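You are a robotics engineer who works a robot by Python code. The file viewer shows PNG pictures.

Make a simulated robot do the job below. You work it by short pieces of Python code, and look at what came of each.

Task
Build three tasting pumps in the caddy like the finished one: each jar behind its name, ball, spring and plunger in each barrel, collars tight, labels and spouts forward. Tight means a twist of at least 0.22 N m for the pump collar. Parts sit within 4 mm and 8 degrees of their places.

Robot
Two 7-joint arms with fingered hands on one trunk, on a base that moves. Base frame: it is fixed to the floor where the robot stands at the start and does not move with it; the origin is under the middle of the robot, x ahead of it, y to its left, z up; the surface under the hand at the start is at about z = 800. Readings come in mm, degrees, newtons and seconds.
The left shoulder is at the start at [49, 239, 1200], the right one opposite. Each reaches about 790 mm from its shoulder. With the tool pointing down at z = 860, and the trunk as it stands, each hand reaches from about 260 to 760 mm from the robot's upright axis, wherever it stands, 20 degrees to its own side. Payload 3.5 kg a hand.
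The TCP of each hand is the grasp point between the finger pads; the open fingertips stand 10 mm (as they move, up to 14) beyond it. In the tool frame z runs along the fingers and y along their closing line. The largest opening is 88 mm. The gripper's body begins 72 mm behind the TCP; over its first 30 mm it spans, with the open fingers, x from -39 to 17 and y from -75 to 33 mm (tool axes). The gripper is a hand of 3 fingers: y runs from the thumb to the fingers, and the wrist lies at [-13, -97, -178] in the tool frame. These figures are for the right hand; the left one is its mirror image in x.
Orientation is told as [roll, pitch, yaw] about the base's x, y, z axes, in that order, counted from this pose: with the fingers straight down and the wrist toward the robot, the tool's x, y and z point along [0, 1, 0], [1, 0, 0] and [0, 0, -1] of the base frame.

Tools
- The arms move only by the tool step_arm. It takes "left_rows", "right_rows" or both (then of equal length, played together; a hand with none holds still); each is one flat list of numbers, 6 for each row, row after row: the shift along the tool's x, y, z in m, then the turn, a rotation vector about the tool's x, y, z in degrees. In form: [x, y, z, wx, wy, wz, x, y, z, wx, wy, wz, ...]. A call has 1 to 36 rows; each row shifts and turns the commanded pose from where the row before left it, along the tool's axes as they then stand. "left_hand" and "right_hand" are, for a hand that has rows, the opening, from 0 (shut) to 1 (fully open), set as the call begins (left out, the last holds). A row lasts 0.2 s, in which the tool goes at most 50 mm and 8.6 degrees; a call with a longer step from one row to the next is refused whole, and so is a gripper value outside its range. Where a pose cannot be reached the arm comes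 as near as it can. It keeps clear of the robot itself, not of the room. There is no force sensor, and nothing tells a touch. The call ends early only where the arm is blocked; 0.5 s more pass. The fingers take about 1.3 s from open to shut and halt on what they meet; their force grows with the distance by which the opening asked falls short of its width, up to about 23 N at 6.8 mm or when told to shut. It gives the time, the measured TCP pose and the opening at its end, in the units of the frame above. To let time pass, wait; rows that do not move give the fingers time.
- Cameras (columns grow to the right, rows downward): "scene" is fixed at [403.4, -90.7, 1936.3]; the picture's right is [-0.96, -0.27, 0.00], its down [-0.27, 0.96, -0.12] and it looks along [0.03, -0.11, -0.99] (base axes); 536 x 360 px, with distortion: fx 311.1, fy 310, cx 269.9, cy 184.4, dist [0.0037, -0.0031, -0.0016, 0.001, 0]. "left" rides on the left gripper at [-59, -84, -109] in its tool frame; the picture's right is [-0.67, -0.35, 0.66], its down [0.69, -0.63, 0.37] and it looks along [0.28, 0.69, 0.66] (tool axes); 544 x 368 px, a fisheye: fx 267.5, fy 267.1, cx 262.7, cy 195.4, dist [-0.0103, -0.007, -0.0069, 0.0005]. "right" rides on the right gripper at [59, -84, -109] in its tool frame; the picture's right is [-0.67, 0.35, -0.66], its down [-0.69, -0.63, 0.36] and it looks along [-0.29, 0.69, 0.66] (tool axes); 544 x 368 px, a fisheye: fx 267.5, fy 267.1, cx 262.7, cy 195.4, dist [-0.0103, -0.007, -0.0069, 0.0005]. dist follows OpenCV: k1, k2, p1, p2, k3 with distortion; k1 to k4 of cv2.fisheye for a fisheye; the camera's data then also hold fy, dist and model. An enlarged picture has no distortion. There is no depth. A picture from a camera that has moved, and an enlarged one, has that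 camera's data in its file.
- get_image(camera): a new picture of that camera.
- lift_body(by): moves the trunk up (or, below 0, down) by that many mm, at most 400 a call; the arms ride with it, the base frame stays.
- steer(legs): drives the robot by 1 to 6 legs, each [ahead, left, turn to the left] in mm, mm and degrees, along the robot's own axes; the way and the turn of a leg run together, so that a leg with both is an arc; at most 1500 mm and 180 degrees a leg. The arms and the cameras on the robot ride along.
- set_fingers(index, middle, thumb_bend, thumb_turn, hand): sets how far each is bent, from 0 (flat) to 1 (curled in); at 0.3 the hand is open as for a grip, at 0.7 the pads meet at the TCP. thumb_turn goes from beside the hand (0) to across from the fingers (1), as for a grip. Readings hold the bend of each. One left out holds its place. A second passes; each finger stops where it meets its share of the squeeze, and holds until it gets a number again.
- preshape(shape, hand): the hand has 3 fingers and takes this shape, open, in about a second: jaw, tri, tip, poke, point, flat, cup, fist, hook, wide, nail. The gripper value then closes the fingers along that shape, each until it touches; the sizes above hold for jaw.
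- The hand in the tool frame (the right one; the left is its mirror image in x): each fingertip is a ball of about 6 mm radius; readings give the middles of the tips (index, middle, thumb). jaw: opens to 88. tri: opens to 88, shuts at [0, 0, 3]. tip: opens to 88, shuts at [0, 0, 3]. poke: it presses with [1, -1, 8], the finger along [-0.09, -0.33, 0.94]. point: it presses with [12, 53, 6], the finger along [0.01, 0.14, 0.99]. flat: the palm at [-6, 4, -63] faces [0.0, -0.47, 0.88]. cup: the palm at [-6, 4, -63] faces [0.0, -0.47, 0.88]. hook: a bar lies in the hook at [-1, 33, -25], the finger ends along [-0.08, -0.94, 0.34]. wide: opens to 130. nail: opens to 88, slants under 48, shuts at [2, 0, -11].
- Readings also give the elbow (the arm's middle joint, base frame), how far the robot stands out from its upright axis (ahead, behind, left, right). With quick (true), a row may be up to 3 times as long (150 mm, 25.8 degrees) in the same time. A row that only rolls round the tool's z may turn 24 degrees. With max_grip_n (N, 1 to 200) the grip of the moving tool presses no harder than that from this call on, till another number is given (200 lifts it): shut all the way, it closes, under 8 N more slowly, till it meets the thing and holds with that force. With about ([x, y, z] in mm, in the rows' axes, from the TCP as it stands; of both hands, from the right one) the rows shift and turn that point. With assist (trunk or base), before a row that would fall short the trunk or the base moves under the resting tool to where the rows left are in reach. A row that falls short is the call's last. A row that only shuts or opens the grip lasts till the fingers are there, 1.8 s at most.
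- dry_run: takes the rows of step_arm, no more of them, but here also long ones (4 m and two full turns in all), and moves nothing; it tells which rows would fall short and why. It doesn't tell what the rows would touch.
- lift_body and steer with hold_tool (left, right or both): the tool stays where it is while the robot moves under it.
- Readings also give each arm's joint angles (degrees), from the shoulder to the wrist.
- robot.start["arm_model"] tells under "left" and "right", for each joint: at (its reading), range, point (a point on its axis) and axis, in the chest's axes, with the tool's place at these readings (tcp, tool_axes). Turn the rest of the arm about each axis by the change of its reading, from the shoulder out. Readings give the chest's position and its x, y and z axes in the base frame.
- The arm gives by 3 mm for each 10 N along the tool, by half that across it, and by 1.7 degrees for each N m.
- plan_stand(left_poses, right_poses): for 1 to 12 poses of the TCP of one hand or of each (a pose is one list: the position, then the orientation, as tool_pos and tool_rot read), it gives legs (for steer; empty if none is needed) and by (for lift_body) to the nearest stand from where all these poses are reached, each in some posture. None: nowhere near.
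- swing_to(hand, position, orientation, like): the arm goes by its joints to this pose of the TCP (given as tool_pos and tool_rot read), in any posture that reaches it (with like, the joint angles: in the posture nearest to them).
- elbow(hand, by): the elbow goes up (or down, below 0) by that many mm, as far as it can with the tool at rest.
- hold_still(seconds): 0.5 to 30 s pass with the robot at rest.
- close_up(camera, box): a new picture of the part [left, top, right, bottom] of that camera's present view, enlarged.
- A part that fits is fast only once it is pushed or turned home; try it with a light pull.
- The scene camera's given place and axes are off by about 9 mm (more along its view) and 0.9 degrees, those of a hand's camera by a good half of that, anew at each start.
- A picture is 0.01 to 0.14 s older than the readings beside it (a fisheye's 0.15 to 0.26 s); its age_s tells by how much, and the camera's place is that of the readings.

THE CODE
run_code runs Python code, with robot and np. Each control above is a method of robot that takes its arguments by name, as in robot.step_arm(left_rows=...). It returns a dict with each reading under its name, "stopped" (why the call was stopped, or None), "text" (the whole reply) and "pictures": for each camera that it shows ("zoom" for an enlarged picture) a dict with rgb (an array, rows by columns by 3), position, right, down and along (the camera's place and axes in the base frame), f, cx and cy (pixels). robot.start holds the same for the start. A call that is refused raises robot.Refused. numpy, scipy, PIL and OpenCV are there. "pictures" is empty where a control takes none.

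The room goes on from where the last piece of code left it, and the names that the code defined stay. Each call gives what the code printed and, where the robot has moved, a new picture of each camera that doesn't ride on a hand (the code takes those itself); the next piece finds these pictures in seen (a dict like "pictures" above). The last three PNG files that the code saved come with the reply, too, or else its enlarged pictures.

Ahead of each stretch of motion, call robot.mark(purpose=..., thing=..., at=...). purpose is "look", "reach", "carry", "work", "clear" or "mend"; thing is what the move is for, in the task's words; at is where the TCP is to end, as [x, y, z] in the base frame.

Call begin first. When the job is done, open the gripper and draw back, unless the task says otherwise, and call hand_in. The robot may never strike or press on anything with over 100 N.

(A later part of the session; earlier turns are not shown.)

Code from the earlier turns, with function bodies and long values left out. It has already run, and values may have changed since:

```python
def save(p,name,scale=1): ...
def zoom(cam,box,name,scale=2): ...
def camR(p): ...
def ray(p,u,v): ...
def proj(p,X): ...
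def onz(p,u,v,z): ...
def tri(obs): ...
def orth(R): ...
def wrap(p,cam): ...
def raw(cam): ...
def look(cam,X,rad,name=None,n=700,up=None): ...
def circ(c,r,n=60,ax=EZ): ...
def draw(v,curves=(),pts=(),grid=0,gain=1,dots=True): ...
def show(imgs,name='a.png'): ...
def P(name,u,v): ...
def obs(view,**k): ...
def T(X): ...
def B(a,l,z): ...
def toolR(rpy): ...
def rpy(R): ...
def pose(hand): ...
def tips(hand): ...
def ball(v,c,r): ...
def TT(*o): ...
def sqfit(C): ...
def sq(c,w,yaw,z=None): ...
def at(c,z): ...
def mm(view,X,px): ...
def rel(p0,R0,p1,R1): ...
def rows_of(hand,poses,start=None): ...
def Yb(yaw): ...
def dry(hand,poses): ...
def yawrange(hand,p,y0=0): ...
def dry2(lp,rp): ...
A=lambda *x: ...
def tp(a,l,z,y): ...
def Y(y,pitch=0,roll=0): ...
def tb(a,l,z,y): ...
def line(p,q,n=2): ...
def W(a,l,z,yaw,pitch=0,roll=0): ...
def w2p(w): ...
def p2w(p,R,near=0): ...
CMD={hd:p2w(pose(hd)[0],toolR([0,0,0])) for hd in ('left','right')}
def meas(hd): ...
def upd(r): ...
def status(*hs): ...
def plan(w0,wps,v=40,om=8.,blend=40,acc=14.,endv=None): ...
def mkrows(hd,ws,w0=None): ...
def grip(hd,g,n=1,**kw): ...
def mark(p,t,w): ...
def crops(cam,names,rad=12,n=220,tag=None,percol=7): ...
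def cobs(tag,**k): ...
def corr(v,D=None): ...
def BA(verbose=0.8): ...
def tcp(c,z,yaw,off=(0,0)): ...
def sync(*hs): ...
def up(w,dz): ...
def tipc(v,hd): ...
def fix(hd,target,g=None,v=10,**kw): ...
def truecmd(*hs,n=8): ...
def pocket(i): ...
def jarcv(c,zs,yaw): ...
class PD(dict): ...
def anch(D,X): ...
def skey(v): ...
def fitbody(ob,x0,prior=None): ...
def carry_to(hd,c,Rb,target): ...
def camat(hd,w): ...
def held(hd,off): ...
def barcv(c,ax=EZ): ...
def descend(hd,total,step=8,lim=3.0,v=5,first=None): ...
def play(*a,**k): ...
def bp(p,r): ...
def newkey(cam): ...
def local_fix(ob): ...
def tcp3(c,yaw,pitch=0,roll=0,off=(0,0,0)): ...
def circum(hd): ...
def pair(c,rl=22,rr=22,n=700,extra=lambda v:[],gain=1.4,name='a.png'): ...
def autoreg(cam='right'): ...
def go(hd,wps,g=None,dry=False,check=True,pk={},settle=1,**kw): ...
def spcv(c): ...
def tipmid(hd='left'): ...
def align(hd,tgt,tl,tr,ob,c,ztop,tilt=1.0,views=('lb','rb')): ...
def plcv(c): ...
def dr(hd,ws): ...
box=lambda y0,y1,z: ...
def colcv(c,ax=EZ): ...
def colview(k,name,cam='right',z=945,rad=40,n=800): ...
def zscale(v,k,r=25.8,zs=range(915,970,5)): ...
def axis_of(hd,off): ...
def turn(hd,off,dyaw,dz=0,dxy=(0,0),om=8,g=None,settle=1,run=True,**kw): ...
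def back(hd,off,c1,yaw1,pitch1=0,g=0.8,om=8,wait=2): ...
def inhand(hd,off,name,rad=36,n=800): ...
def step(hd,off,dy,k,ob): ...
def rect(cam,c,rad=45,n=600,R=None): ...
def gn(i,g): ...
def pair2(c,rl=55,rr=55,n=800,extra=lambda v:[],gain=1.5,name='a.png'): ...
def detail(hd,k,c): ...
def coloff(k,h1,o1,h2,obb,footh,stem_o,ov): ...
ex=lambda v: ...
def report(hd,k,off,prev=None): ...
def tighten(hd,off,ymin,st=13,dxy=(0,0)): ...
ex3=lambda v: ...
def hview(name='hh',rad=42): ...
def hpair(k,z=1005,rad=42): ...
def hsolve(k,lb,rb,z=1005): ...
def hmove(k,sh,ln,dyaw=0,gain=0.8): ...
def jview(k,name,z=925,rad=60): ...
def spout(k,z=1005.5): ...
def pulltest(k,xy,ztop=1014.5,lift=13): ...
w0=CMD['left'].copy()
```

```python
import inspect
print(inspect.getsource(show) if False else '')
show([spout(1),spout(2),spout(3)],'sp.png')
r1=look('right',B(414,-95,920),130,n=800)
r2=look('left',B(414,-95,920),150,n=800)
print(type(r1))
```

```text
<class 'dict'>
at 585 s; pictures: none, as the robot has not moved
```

```python
import os
print(r1.keys())
print([ (f,os.path.getmtime(f)) for f in os.listdir('.') if f.endswith('.png')][-10:])
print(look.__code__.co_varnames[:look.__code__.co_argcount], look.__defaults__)
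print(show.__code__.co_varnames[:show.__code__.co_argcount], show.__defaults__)
s=[spout(k) for k in (1,2,3)]
print([type(x) for x in s],[getattr(x,'shape',getattr(x,'size',None)) for x in s])
```

```text
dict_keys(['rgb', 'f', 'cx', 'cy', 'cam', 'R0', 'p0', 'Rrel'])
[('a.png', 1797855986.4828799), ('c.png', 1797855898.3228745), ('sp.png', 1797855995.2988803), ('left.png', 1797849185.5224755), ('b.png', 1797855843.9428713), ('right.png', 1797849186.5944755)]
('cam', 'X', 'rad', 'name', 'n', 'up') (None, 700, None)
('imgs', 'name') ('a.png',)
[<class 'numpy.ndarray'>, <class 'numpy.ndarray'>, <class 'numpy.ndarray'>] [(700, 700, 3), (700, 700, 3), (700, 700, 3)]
at 585 s; pictures: 3288_zoom.png, 3290_zoom.png, 3292_zoom.png
```

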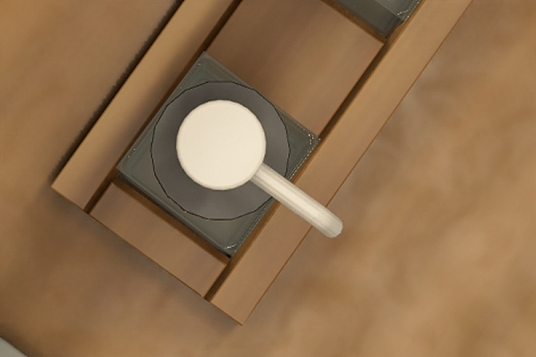

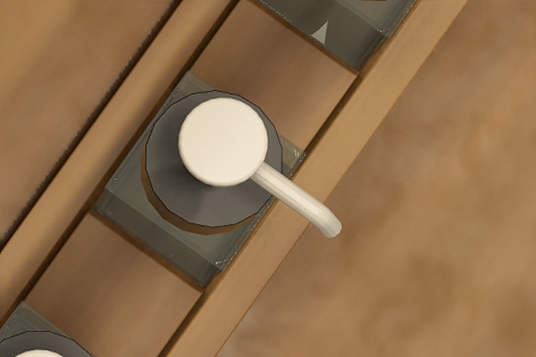

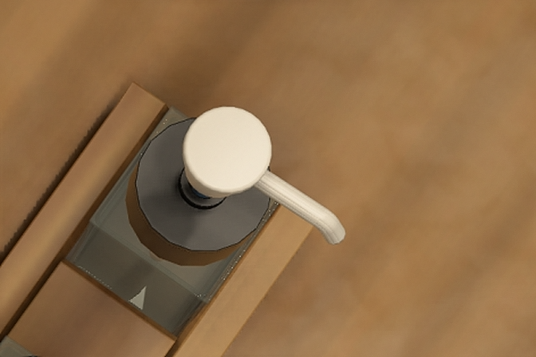

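View /tmp/sp.png

```text
The path /tmp/sp.png does not exist. Please provide a valid path.
```

```python
from PIL import Image
print(os.getcwd())
Image.fromarray(np.hstack(s).astype(np.uint8)).resize((1500,500)).save('f1.png')
Image.fromarray(r1['rgb'].astype(np.uint8)).save('f2.png')
Image.fromarray(r2['rgb'].astype(np.uint8)).save('f3.png')
```

```text
/workdir/runs/start0
at 585 s; pictures: f1.png, f2.png, f3.png
```

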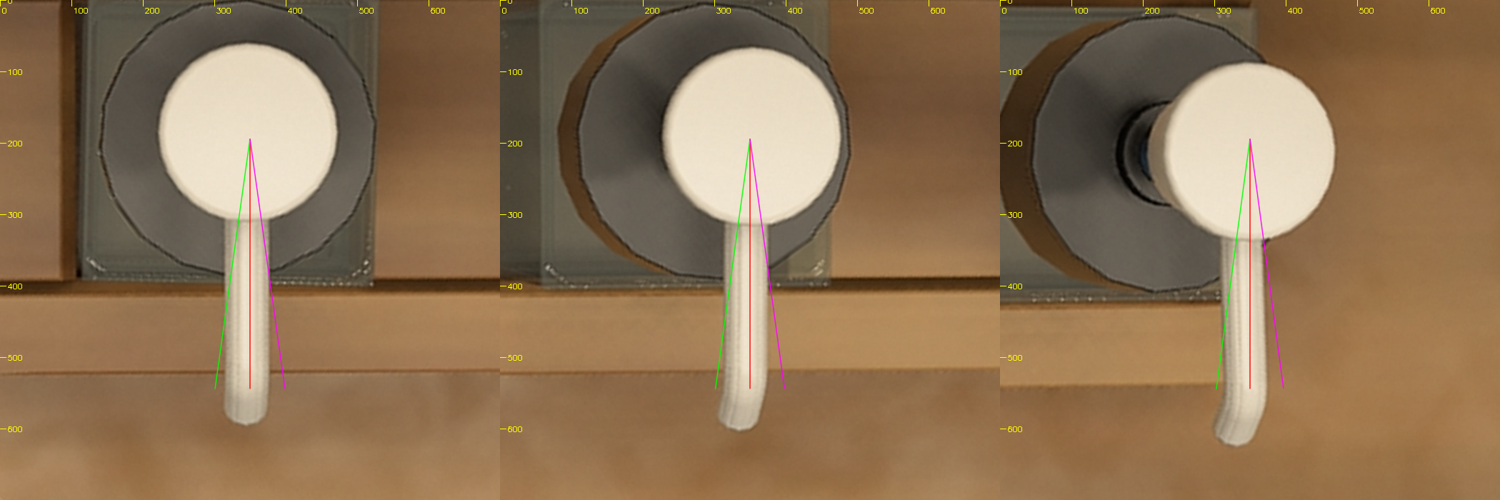

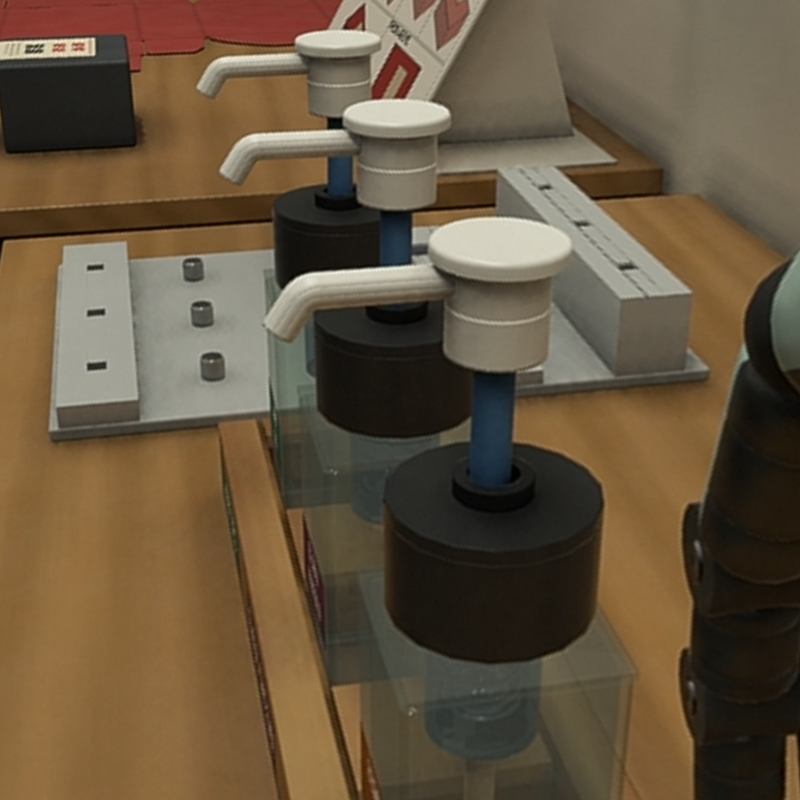

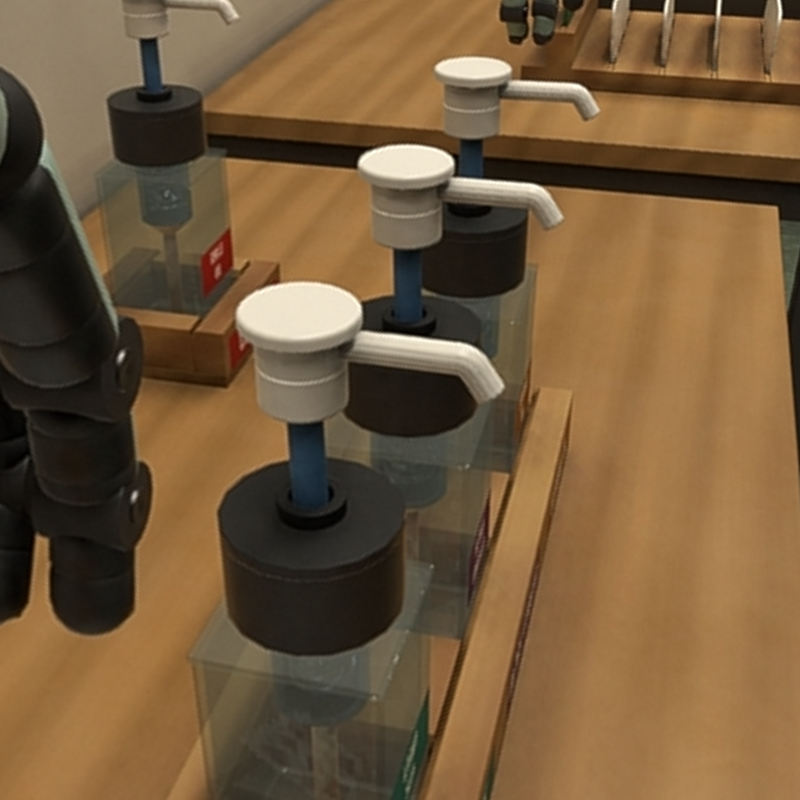

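```python
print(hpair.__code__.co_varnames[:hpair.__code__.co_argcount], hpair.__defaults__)
def ray(r,u,v):
    return r
try:
    for k in (1,2,3):
        o=hpair(k,1014.5)
        print(k,type(o))
except Exception as e: print('err',e)
ov=look('scene',B(460,-60,850),380,n=900)
Image.fromarray(ov['rgb'].astype(np.uint8)).save('g1.png')
```

```text
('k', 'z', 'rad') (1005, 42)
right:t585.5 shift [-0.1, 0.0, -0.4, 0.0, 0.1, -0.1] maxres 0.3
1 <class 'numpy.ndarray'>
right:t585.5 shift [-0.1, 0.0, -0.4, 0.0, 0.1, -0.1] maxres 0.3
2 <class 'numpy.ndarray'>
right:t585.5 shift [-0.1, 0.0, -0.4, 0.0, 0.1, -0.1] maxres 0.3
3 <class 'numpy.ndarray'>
at 585 s; pictures: a.png, g1.png
```

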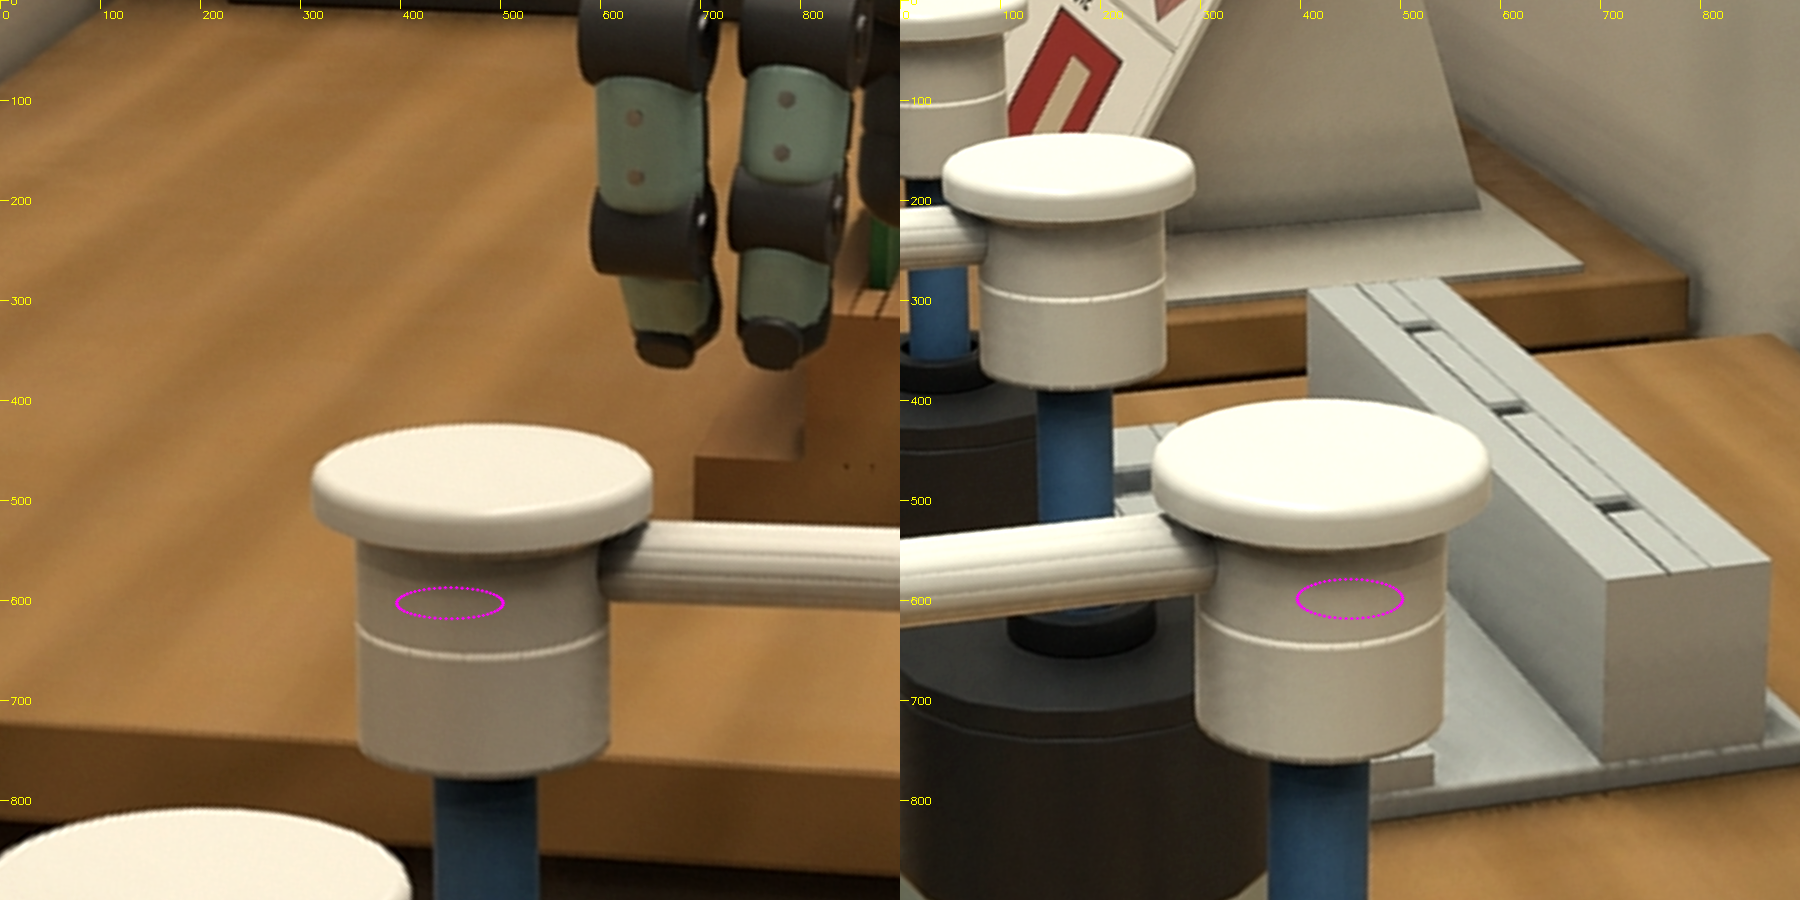

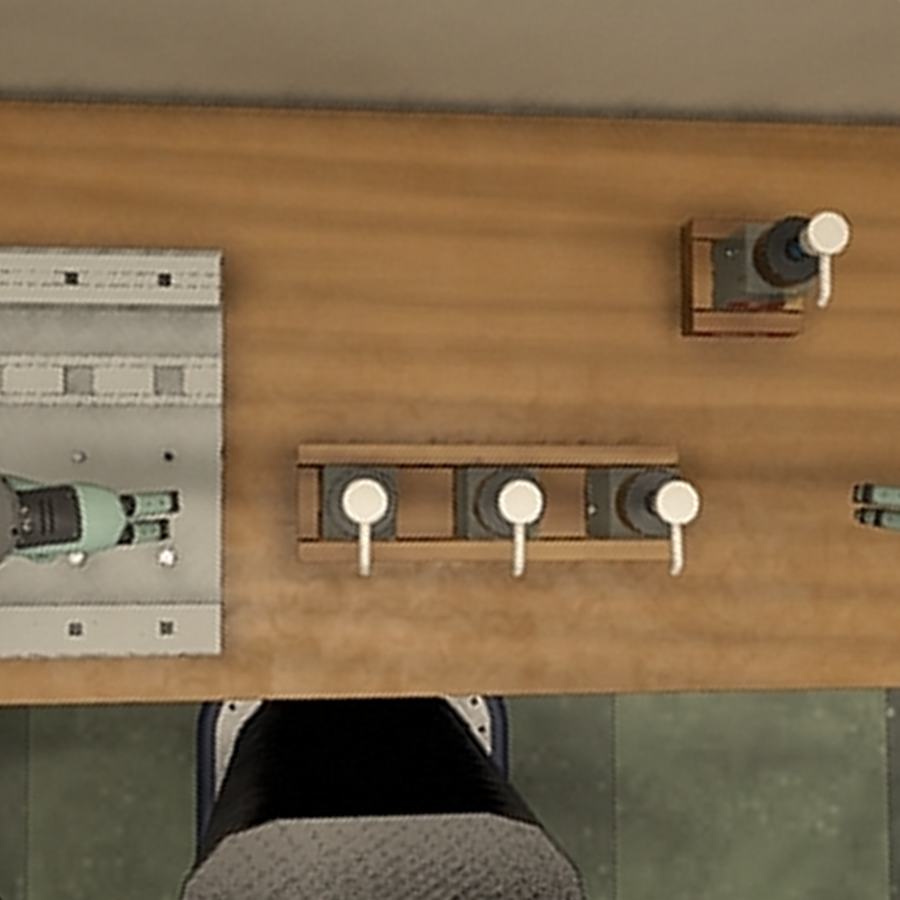

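```python
o1=hpair(1,1014.5)
import shutil; shutil.copy('a.png','h1.png')
o2=hpair(2,1014.5)
```

```text
right:t585.5 shift [-0.1, 0.0, -0.4, 0.0, 0.1, -0.1] maxres 0.3
right:t585.5 shift [-0.1, 0.0, -0.4, 0.0, 0.1, -0.1] maxres 0.3
at 585 s; pictures: h1.png, a.png
```

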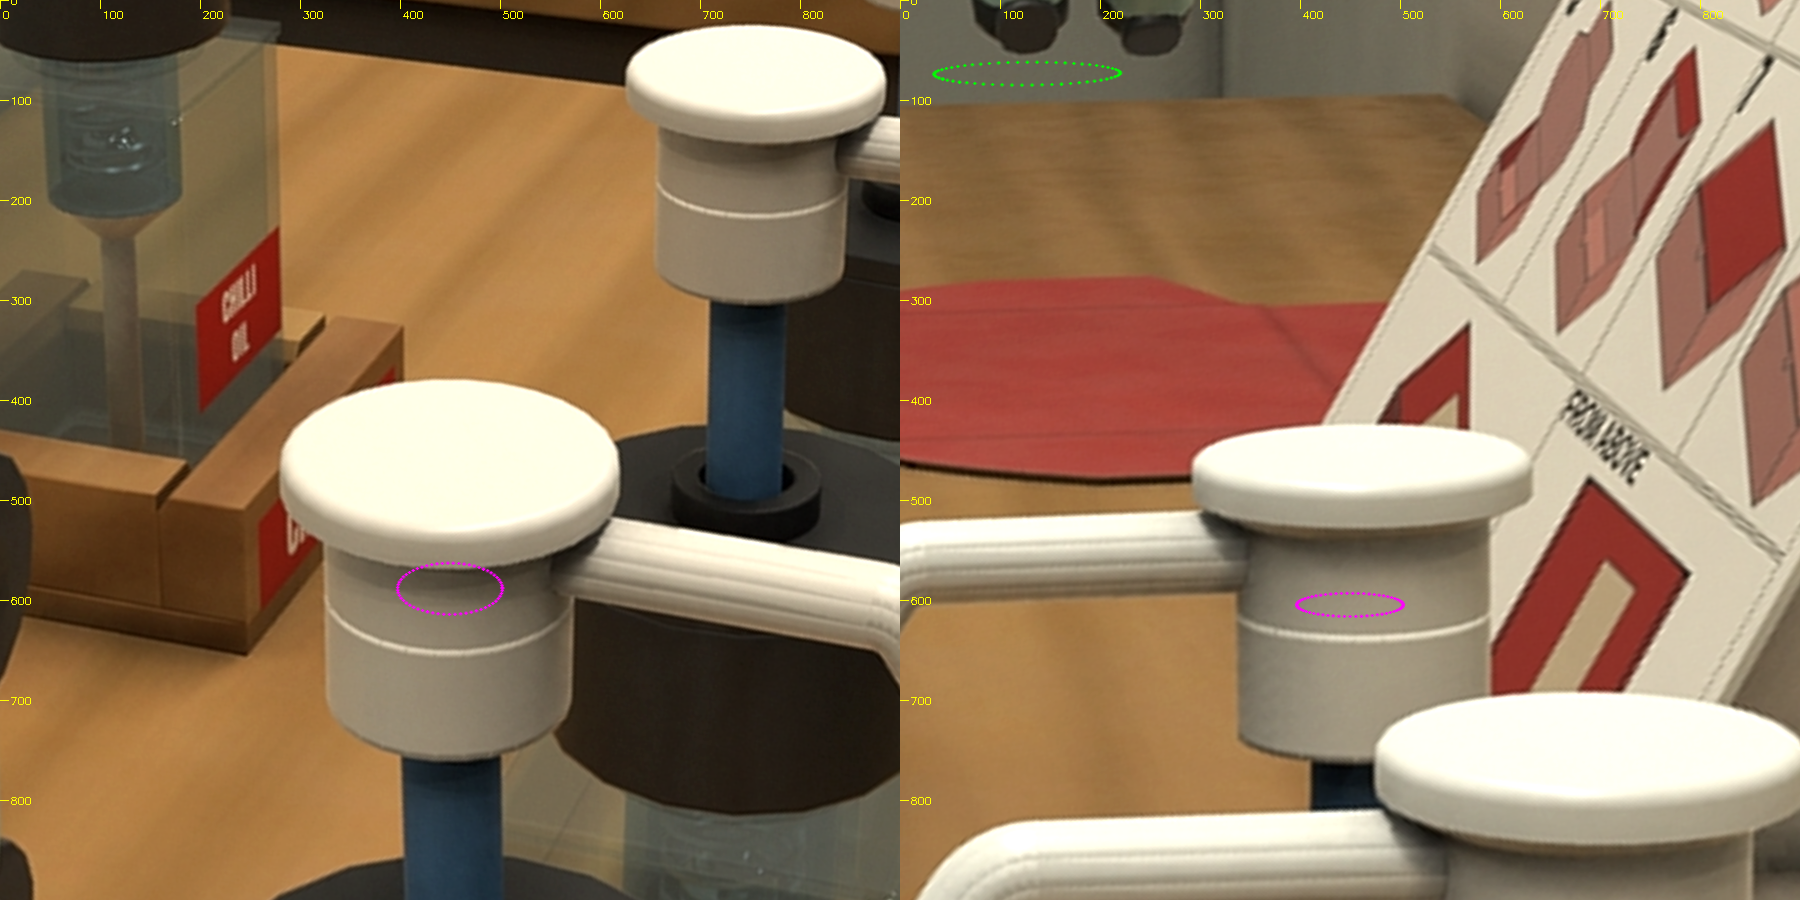

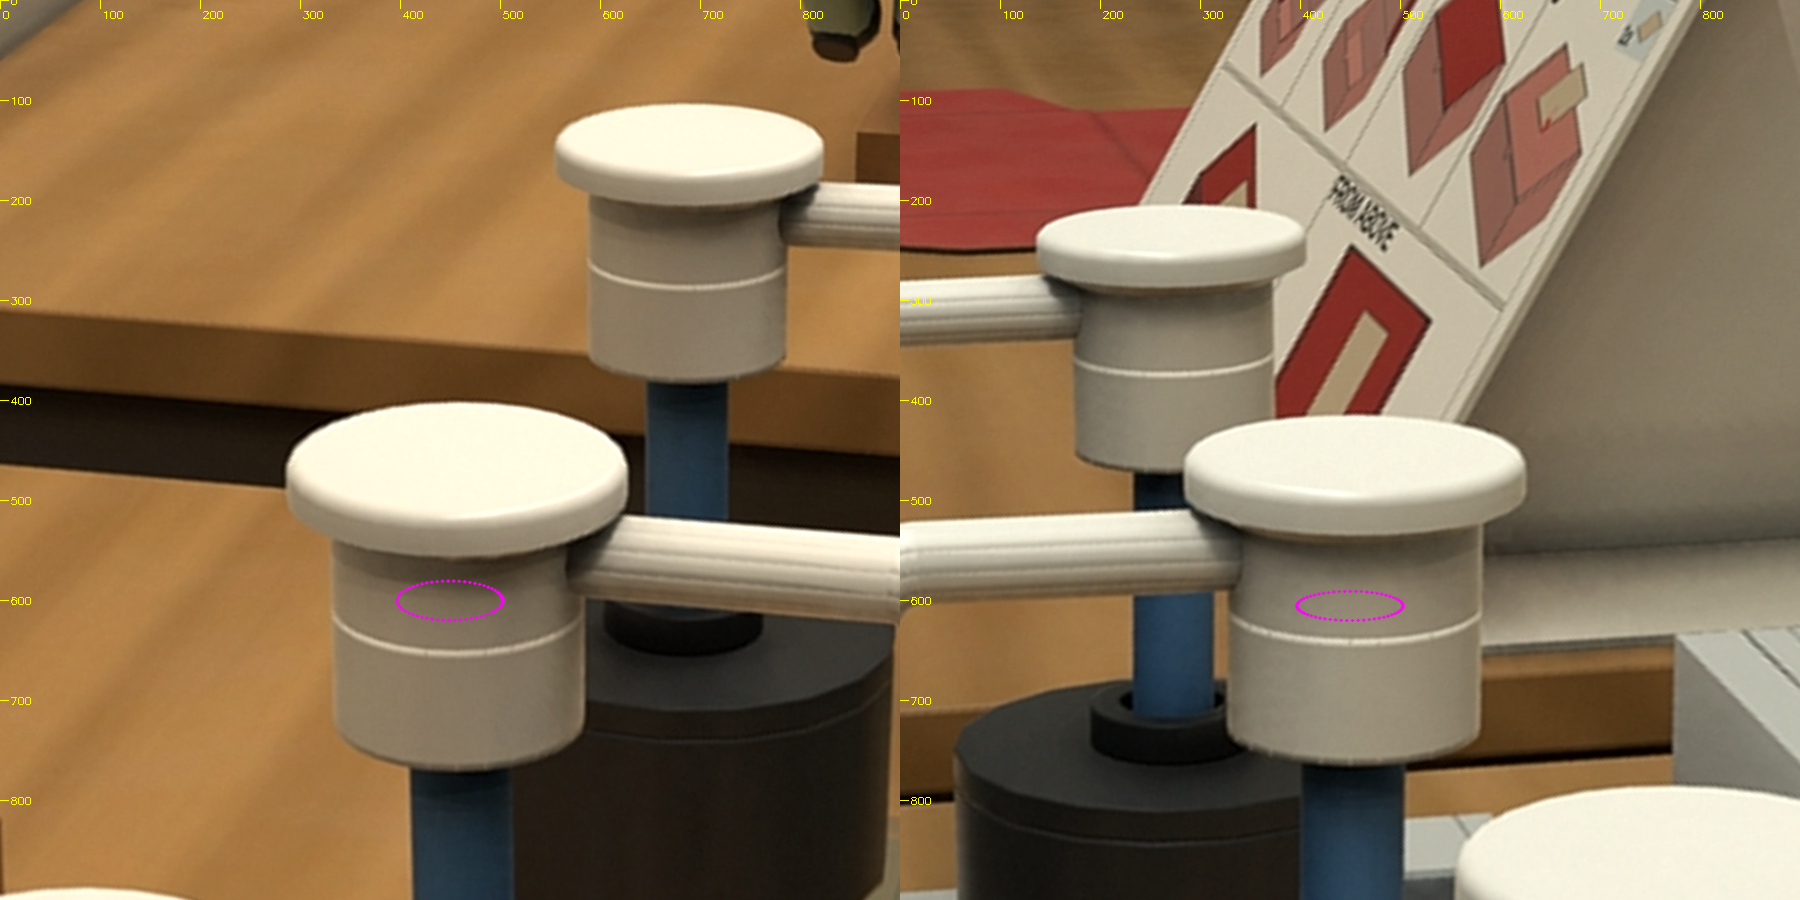

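Request:
hand_in()

```text
Handed in.
```

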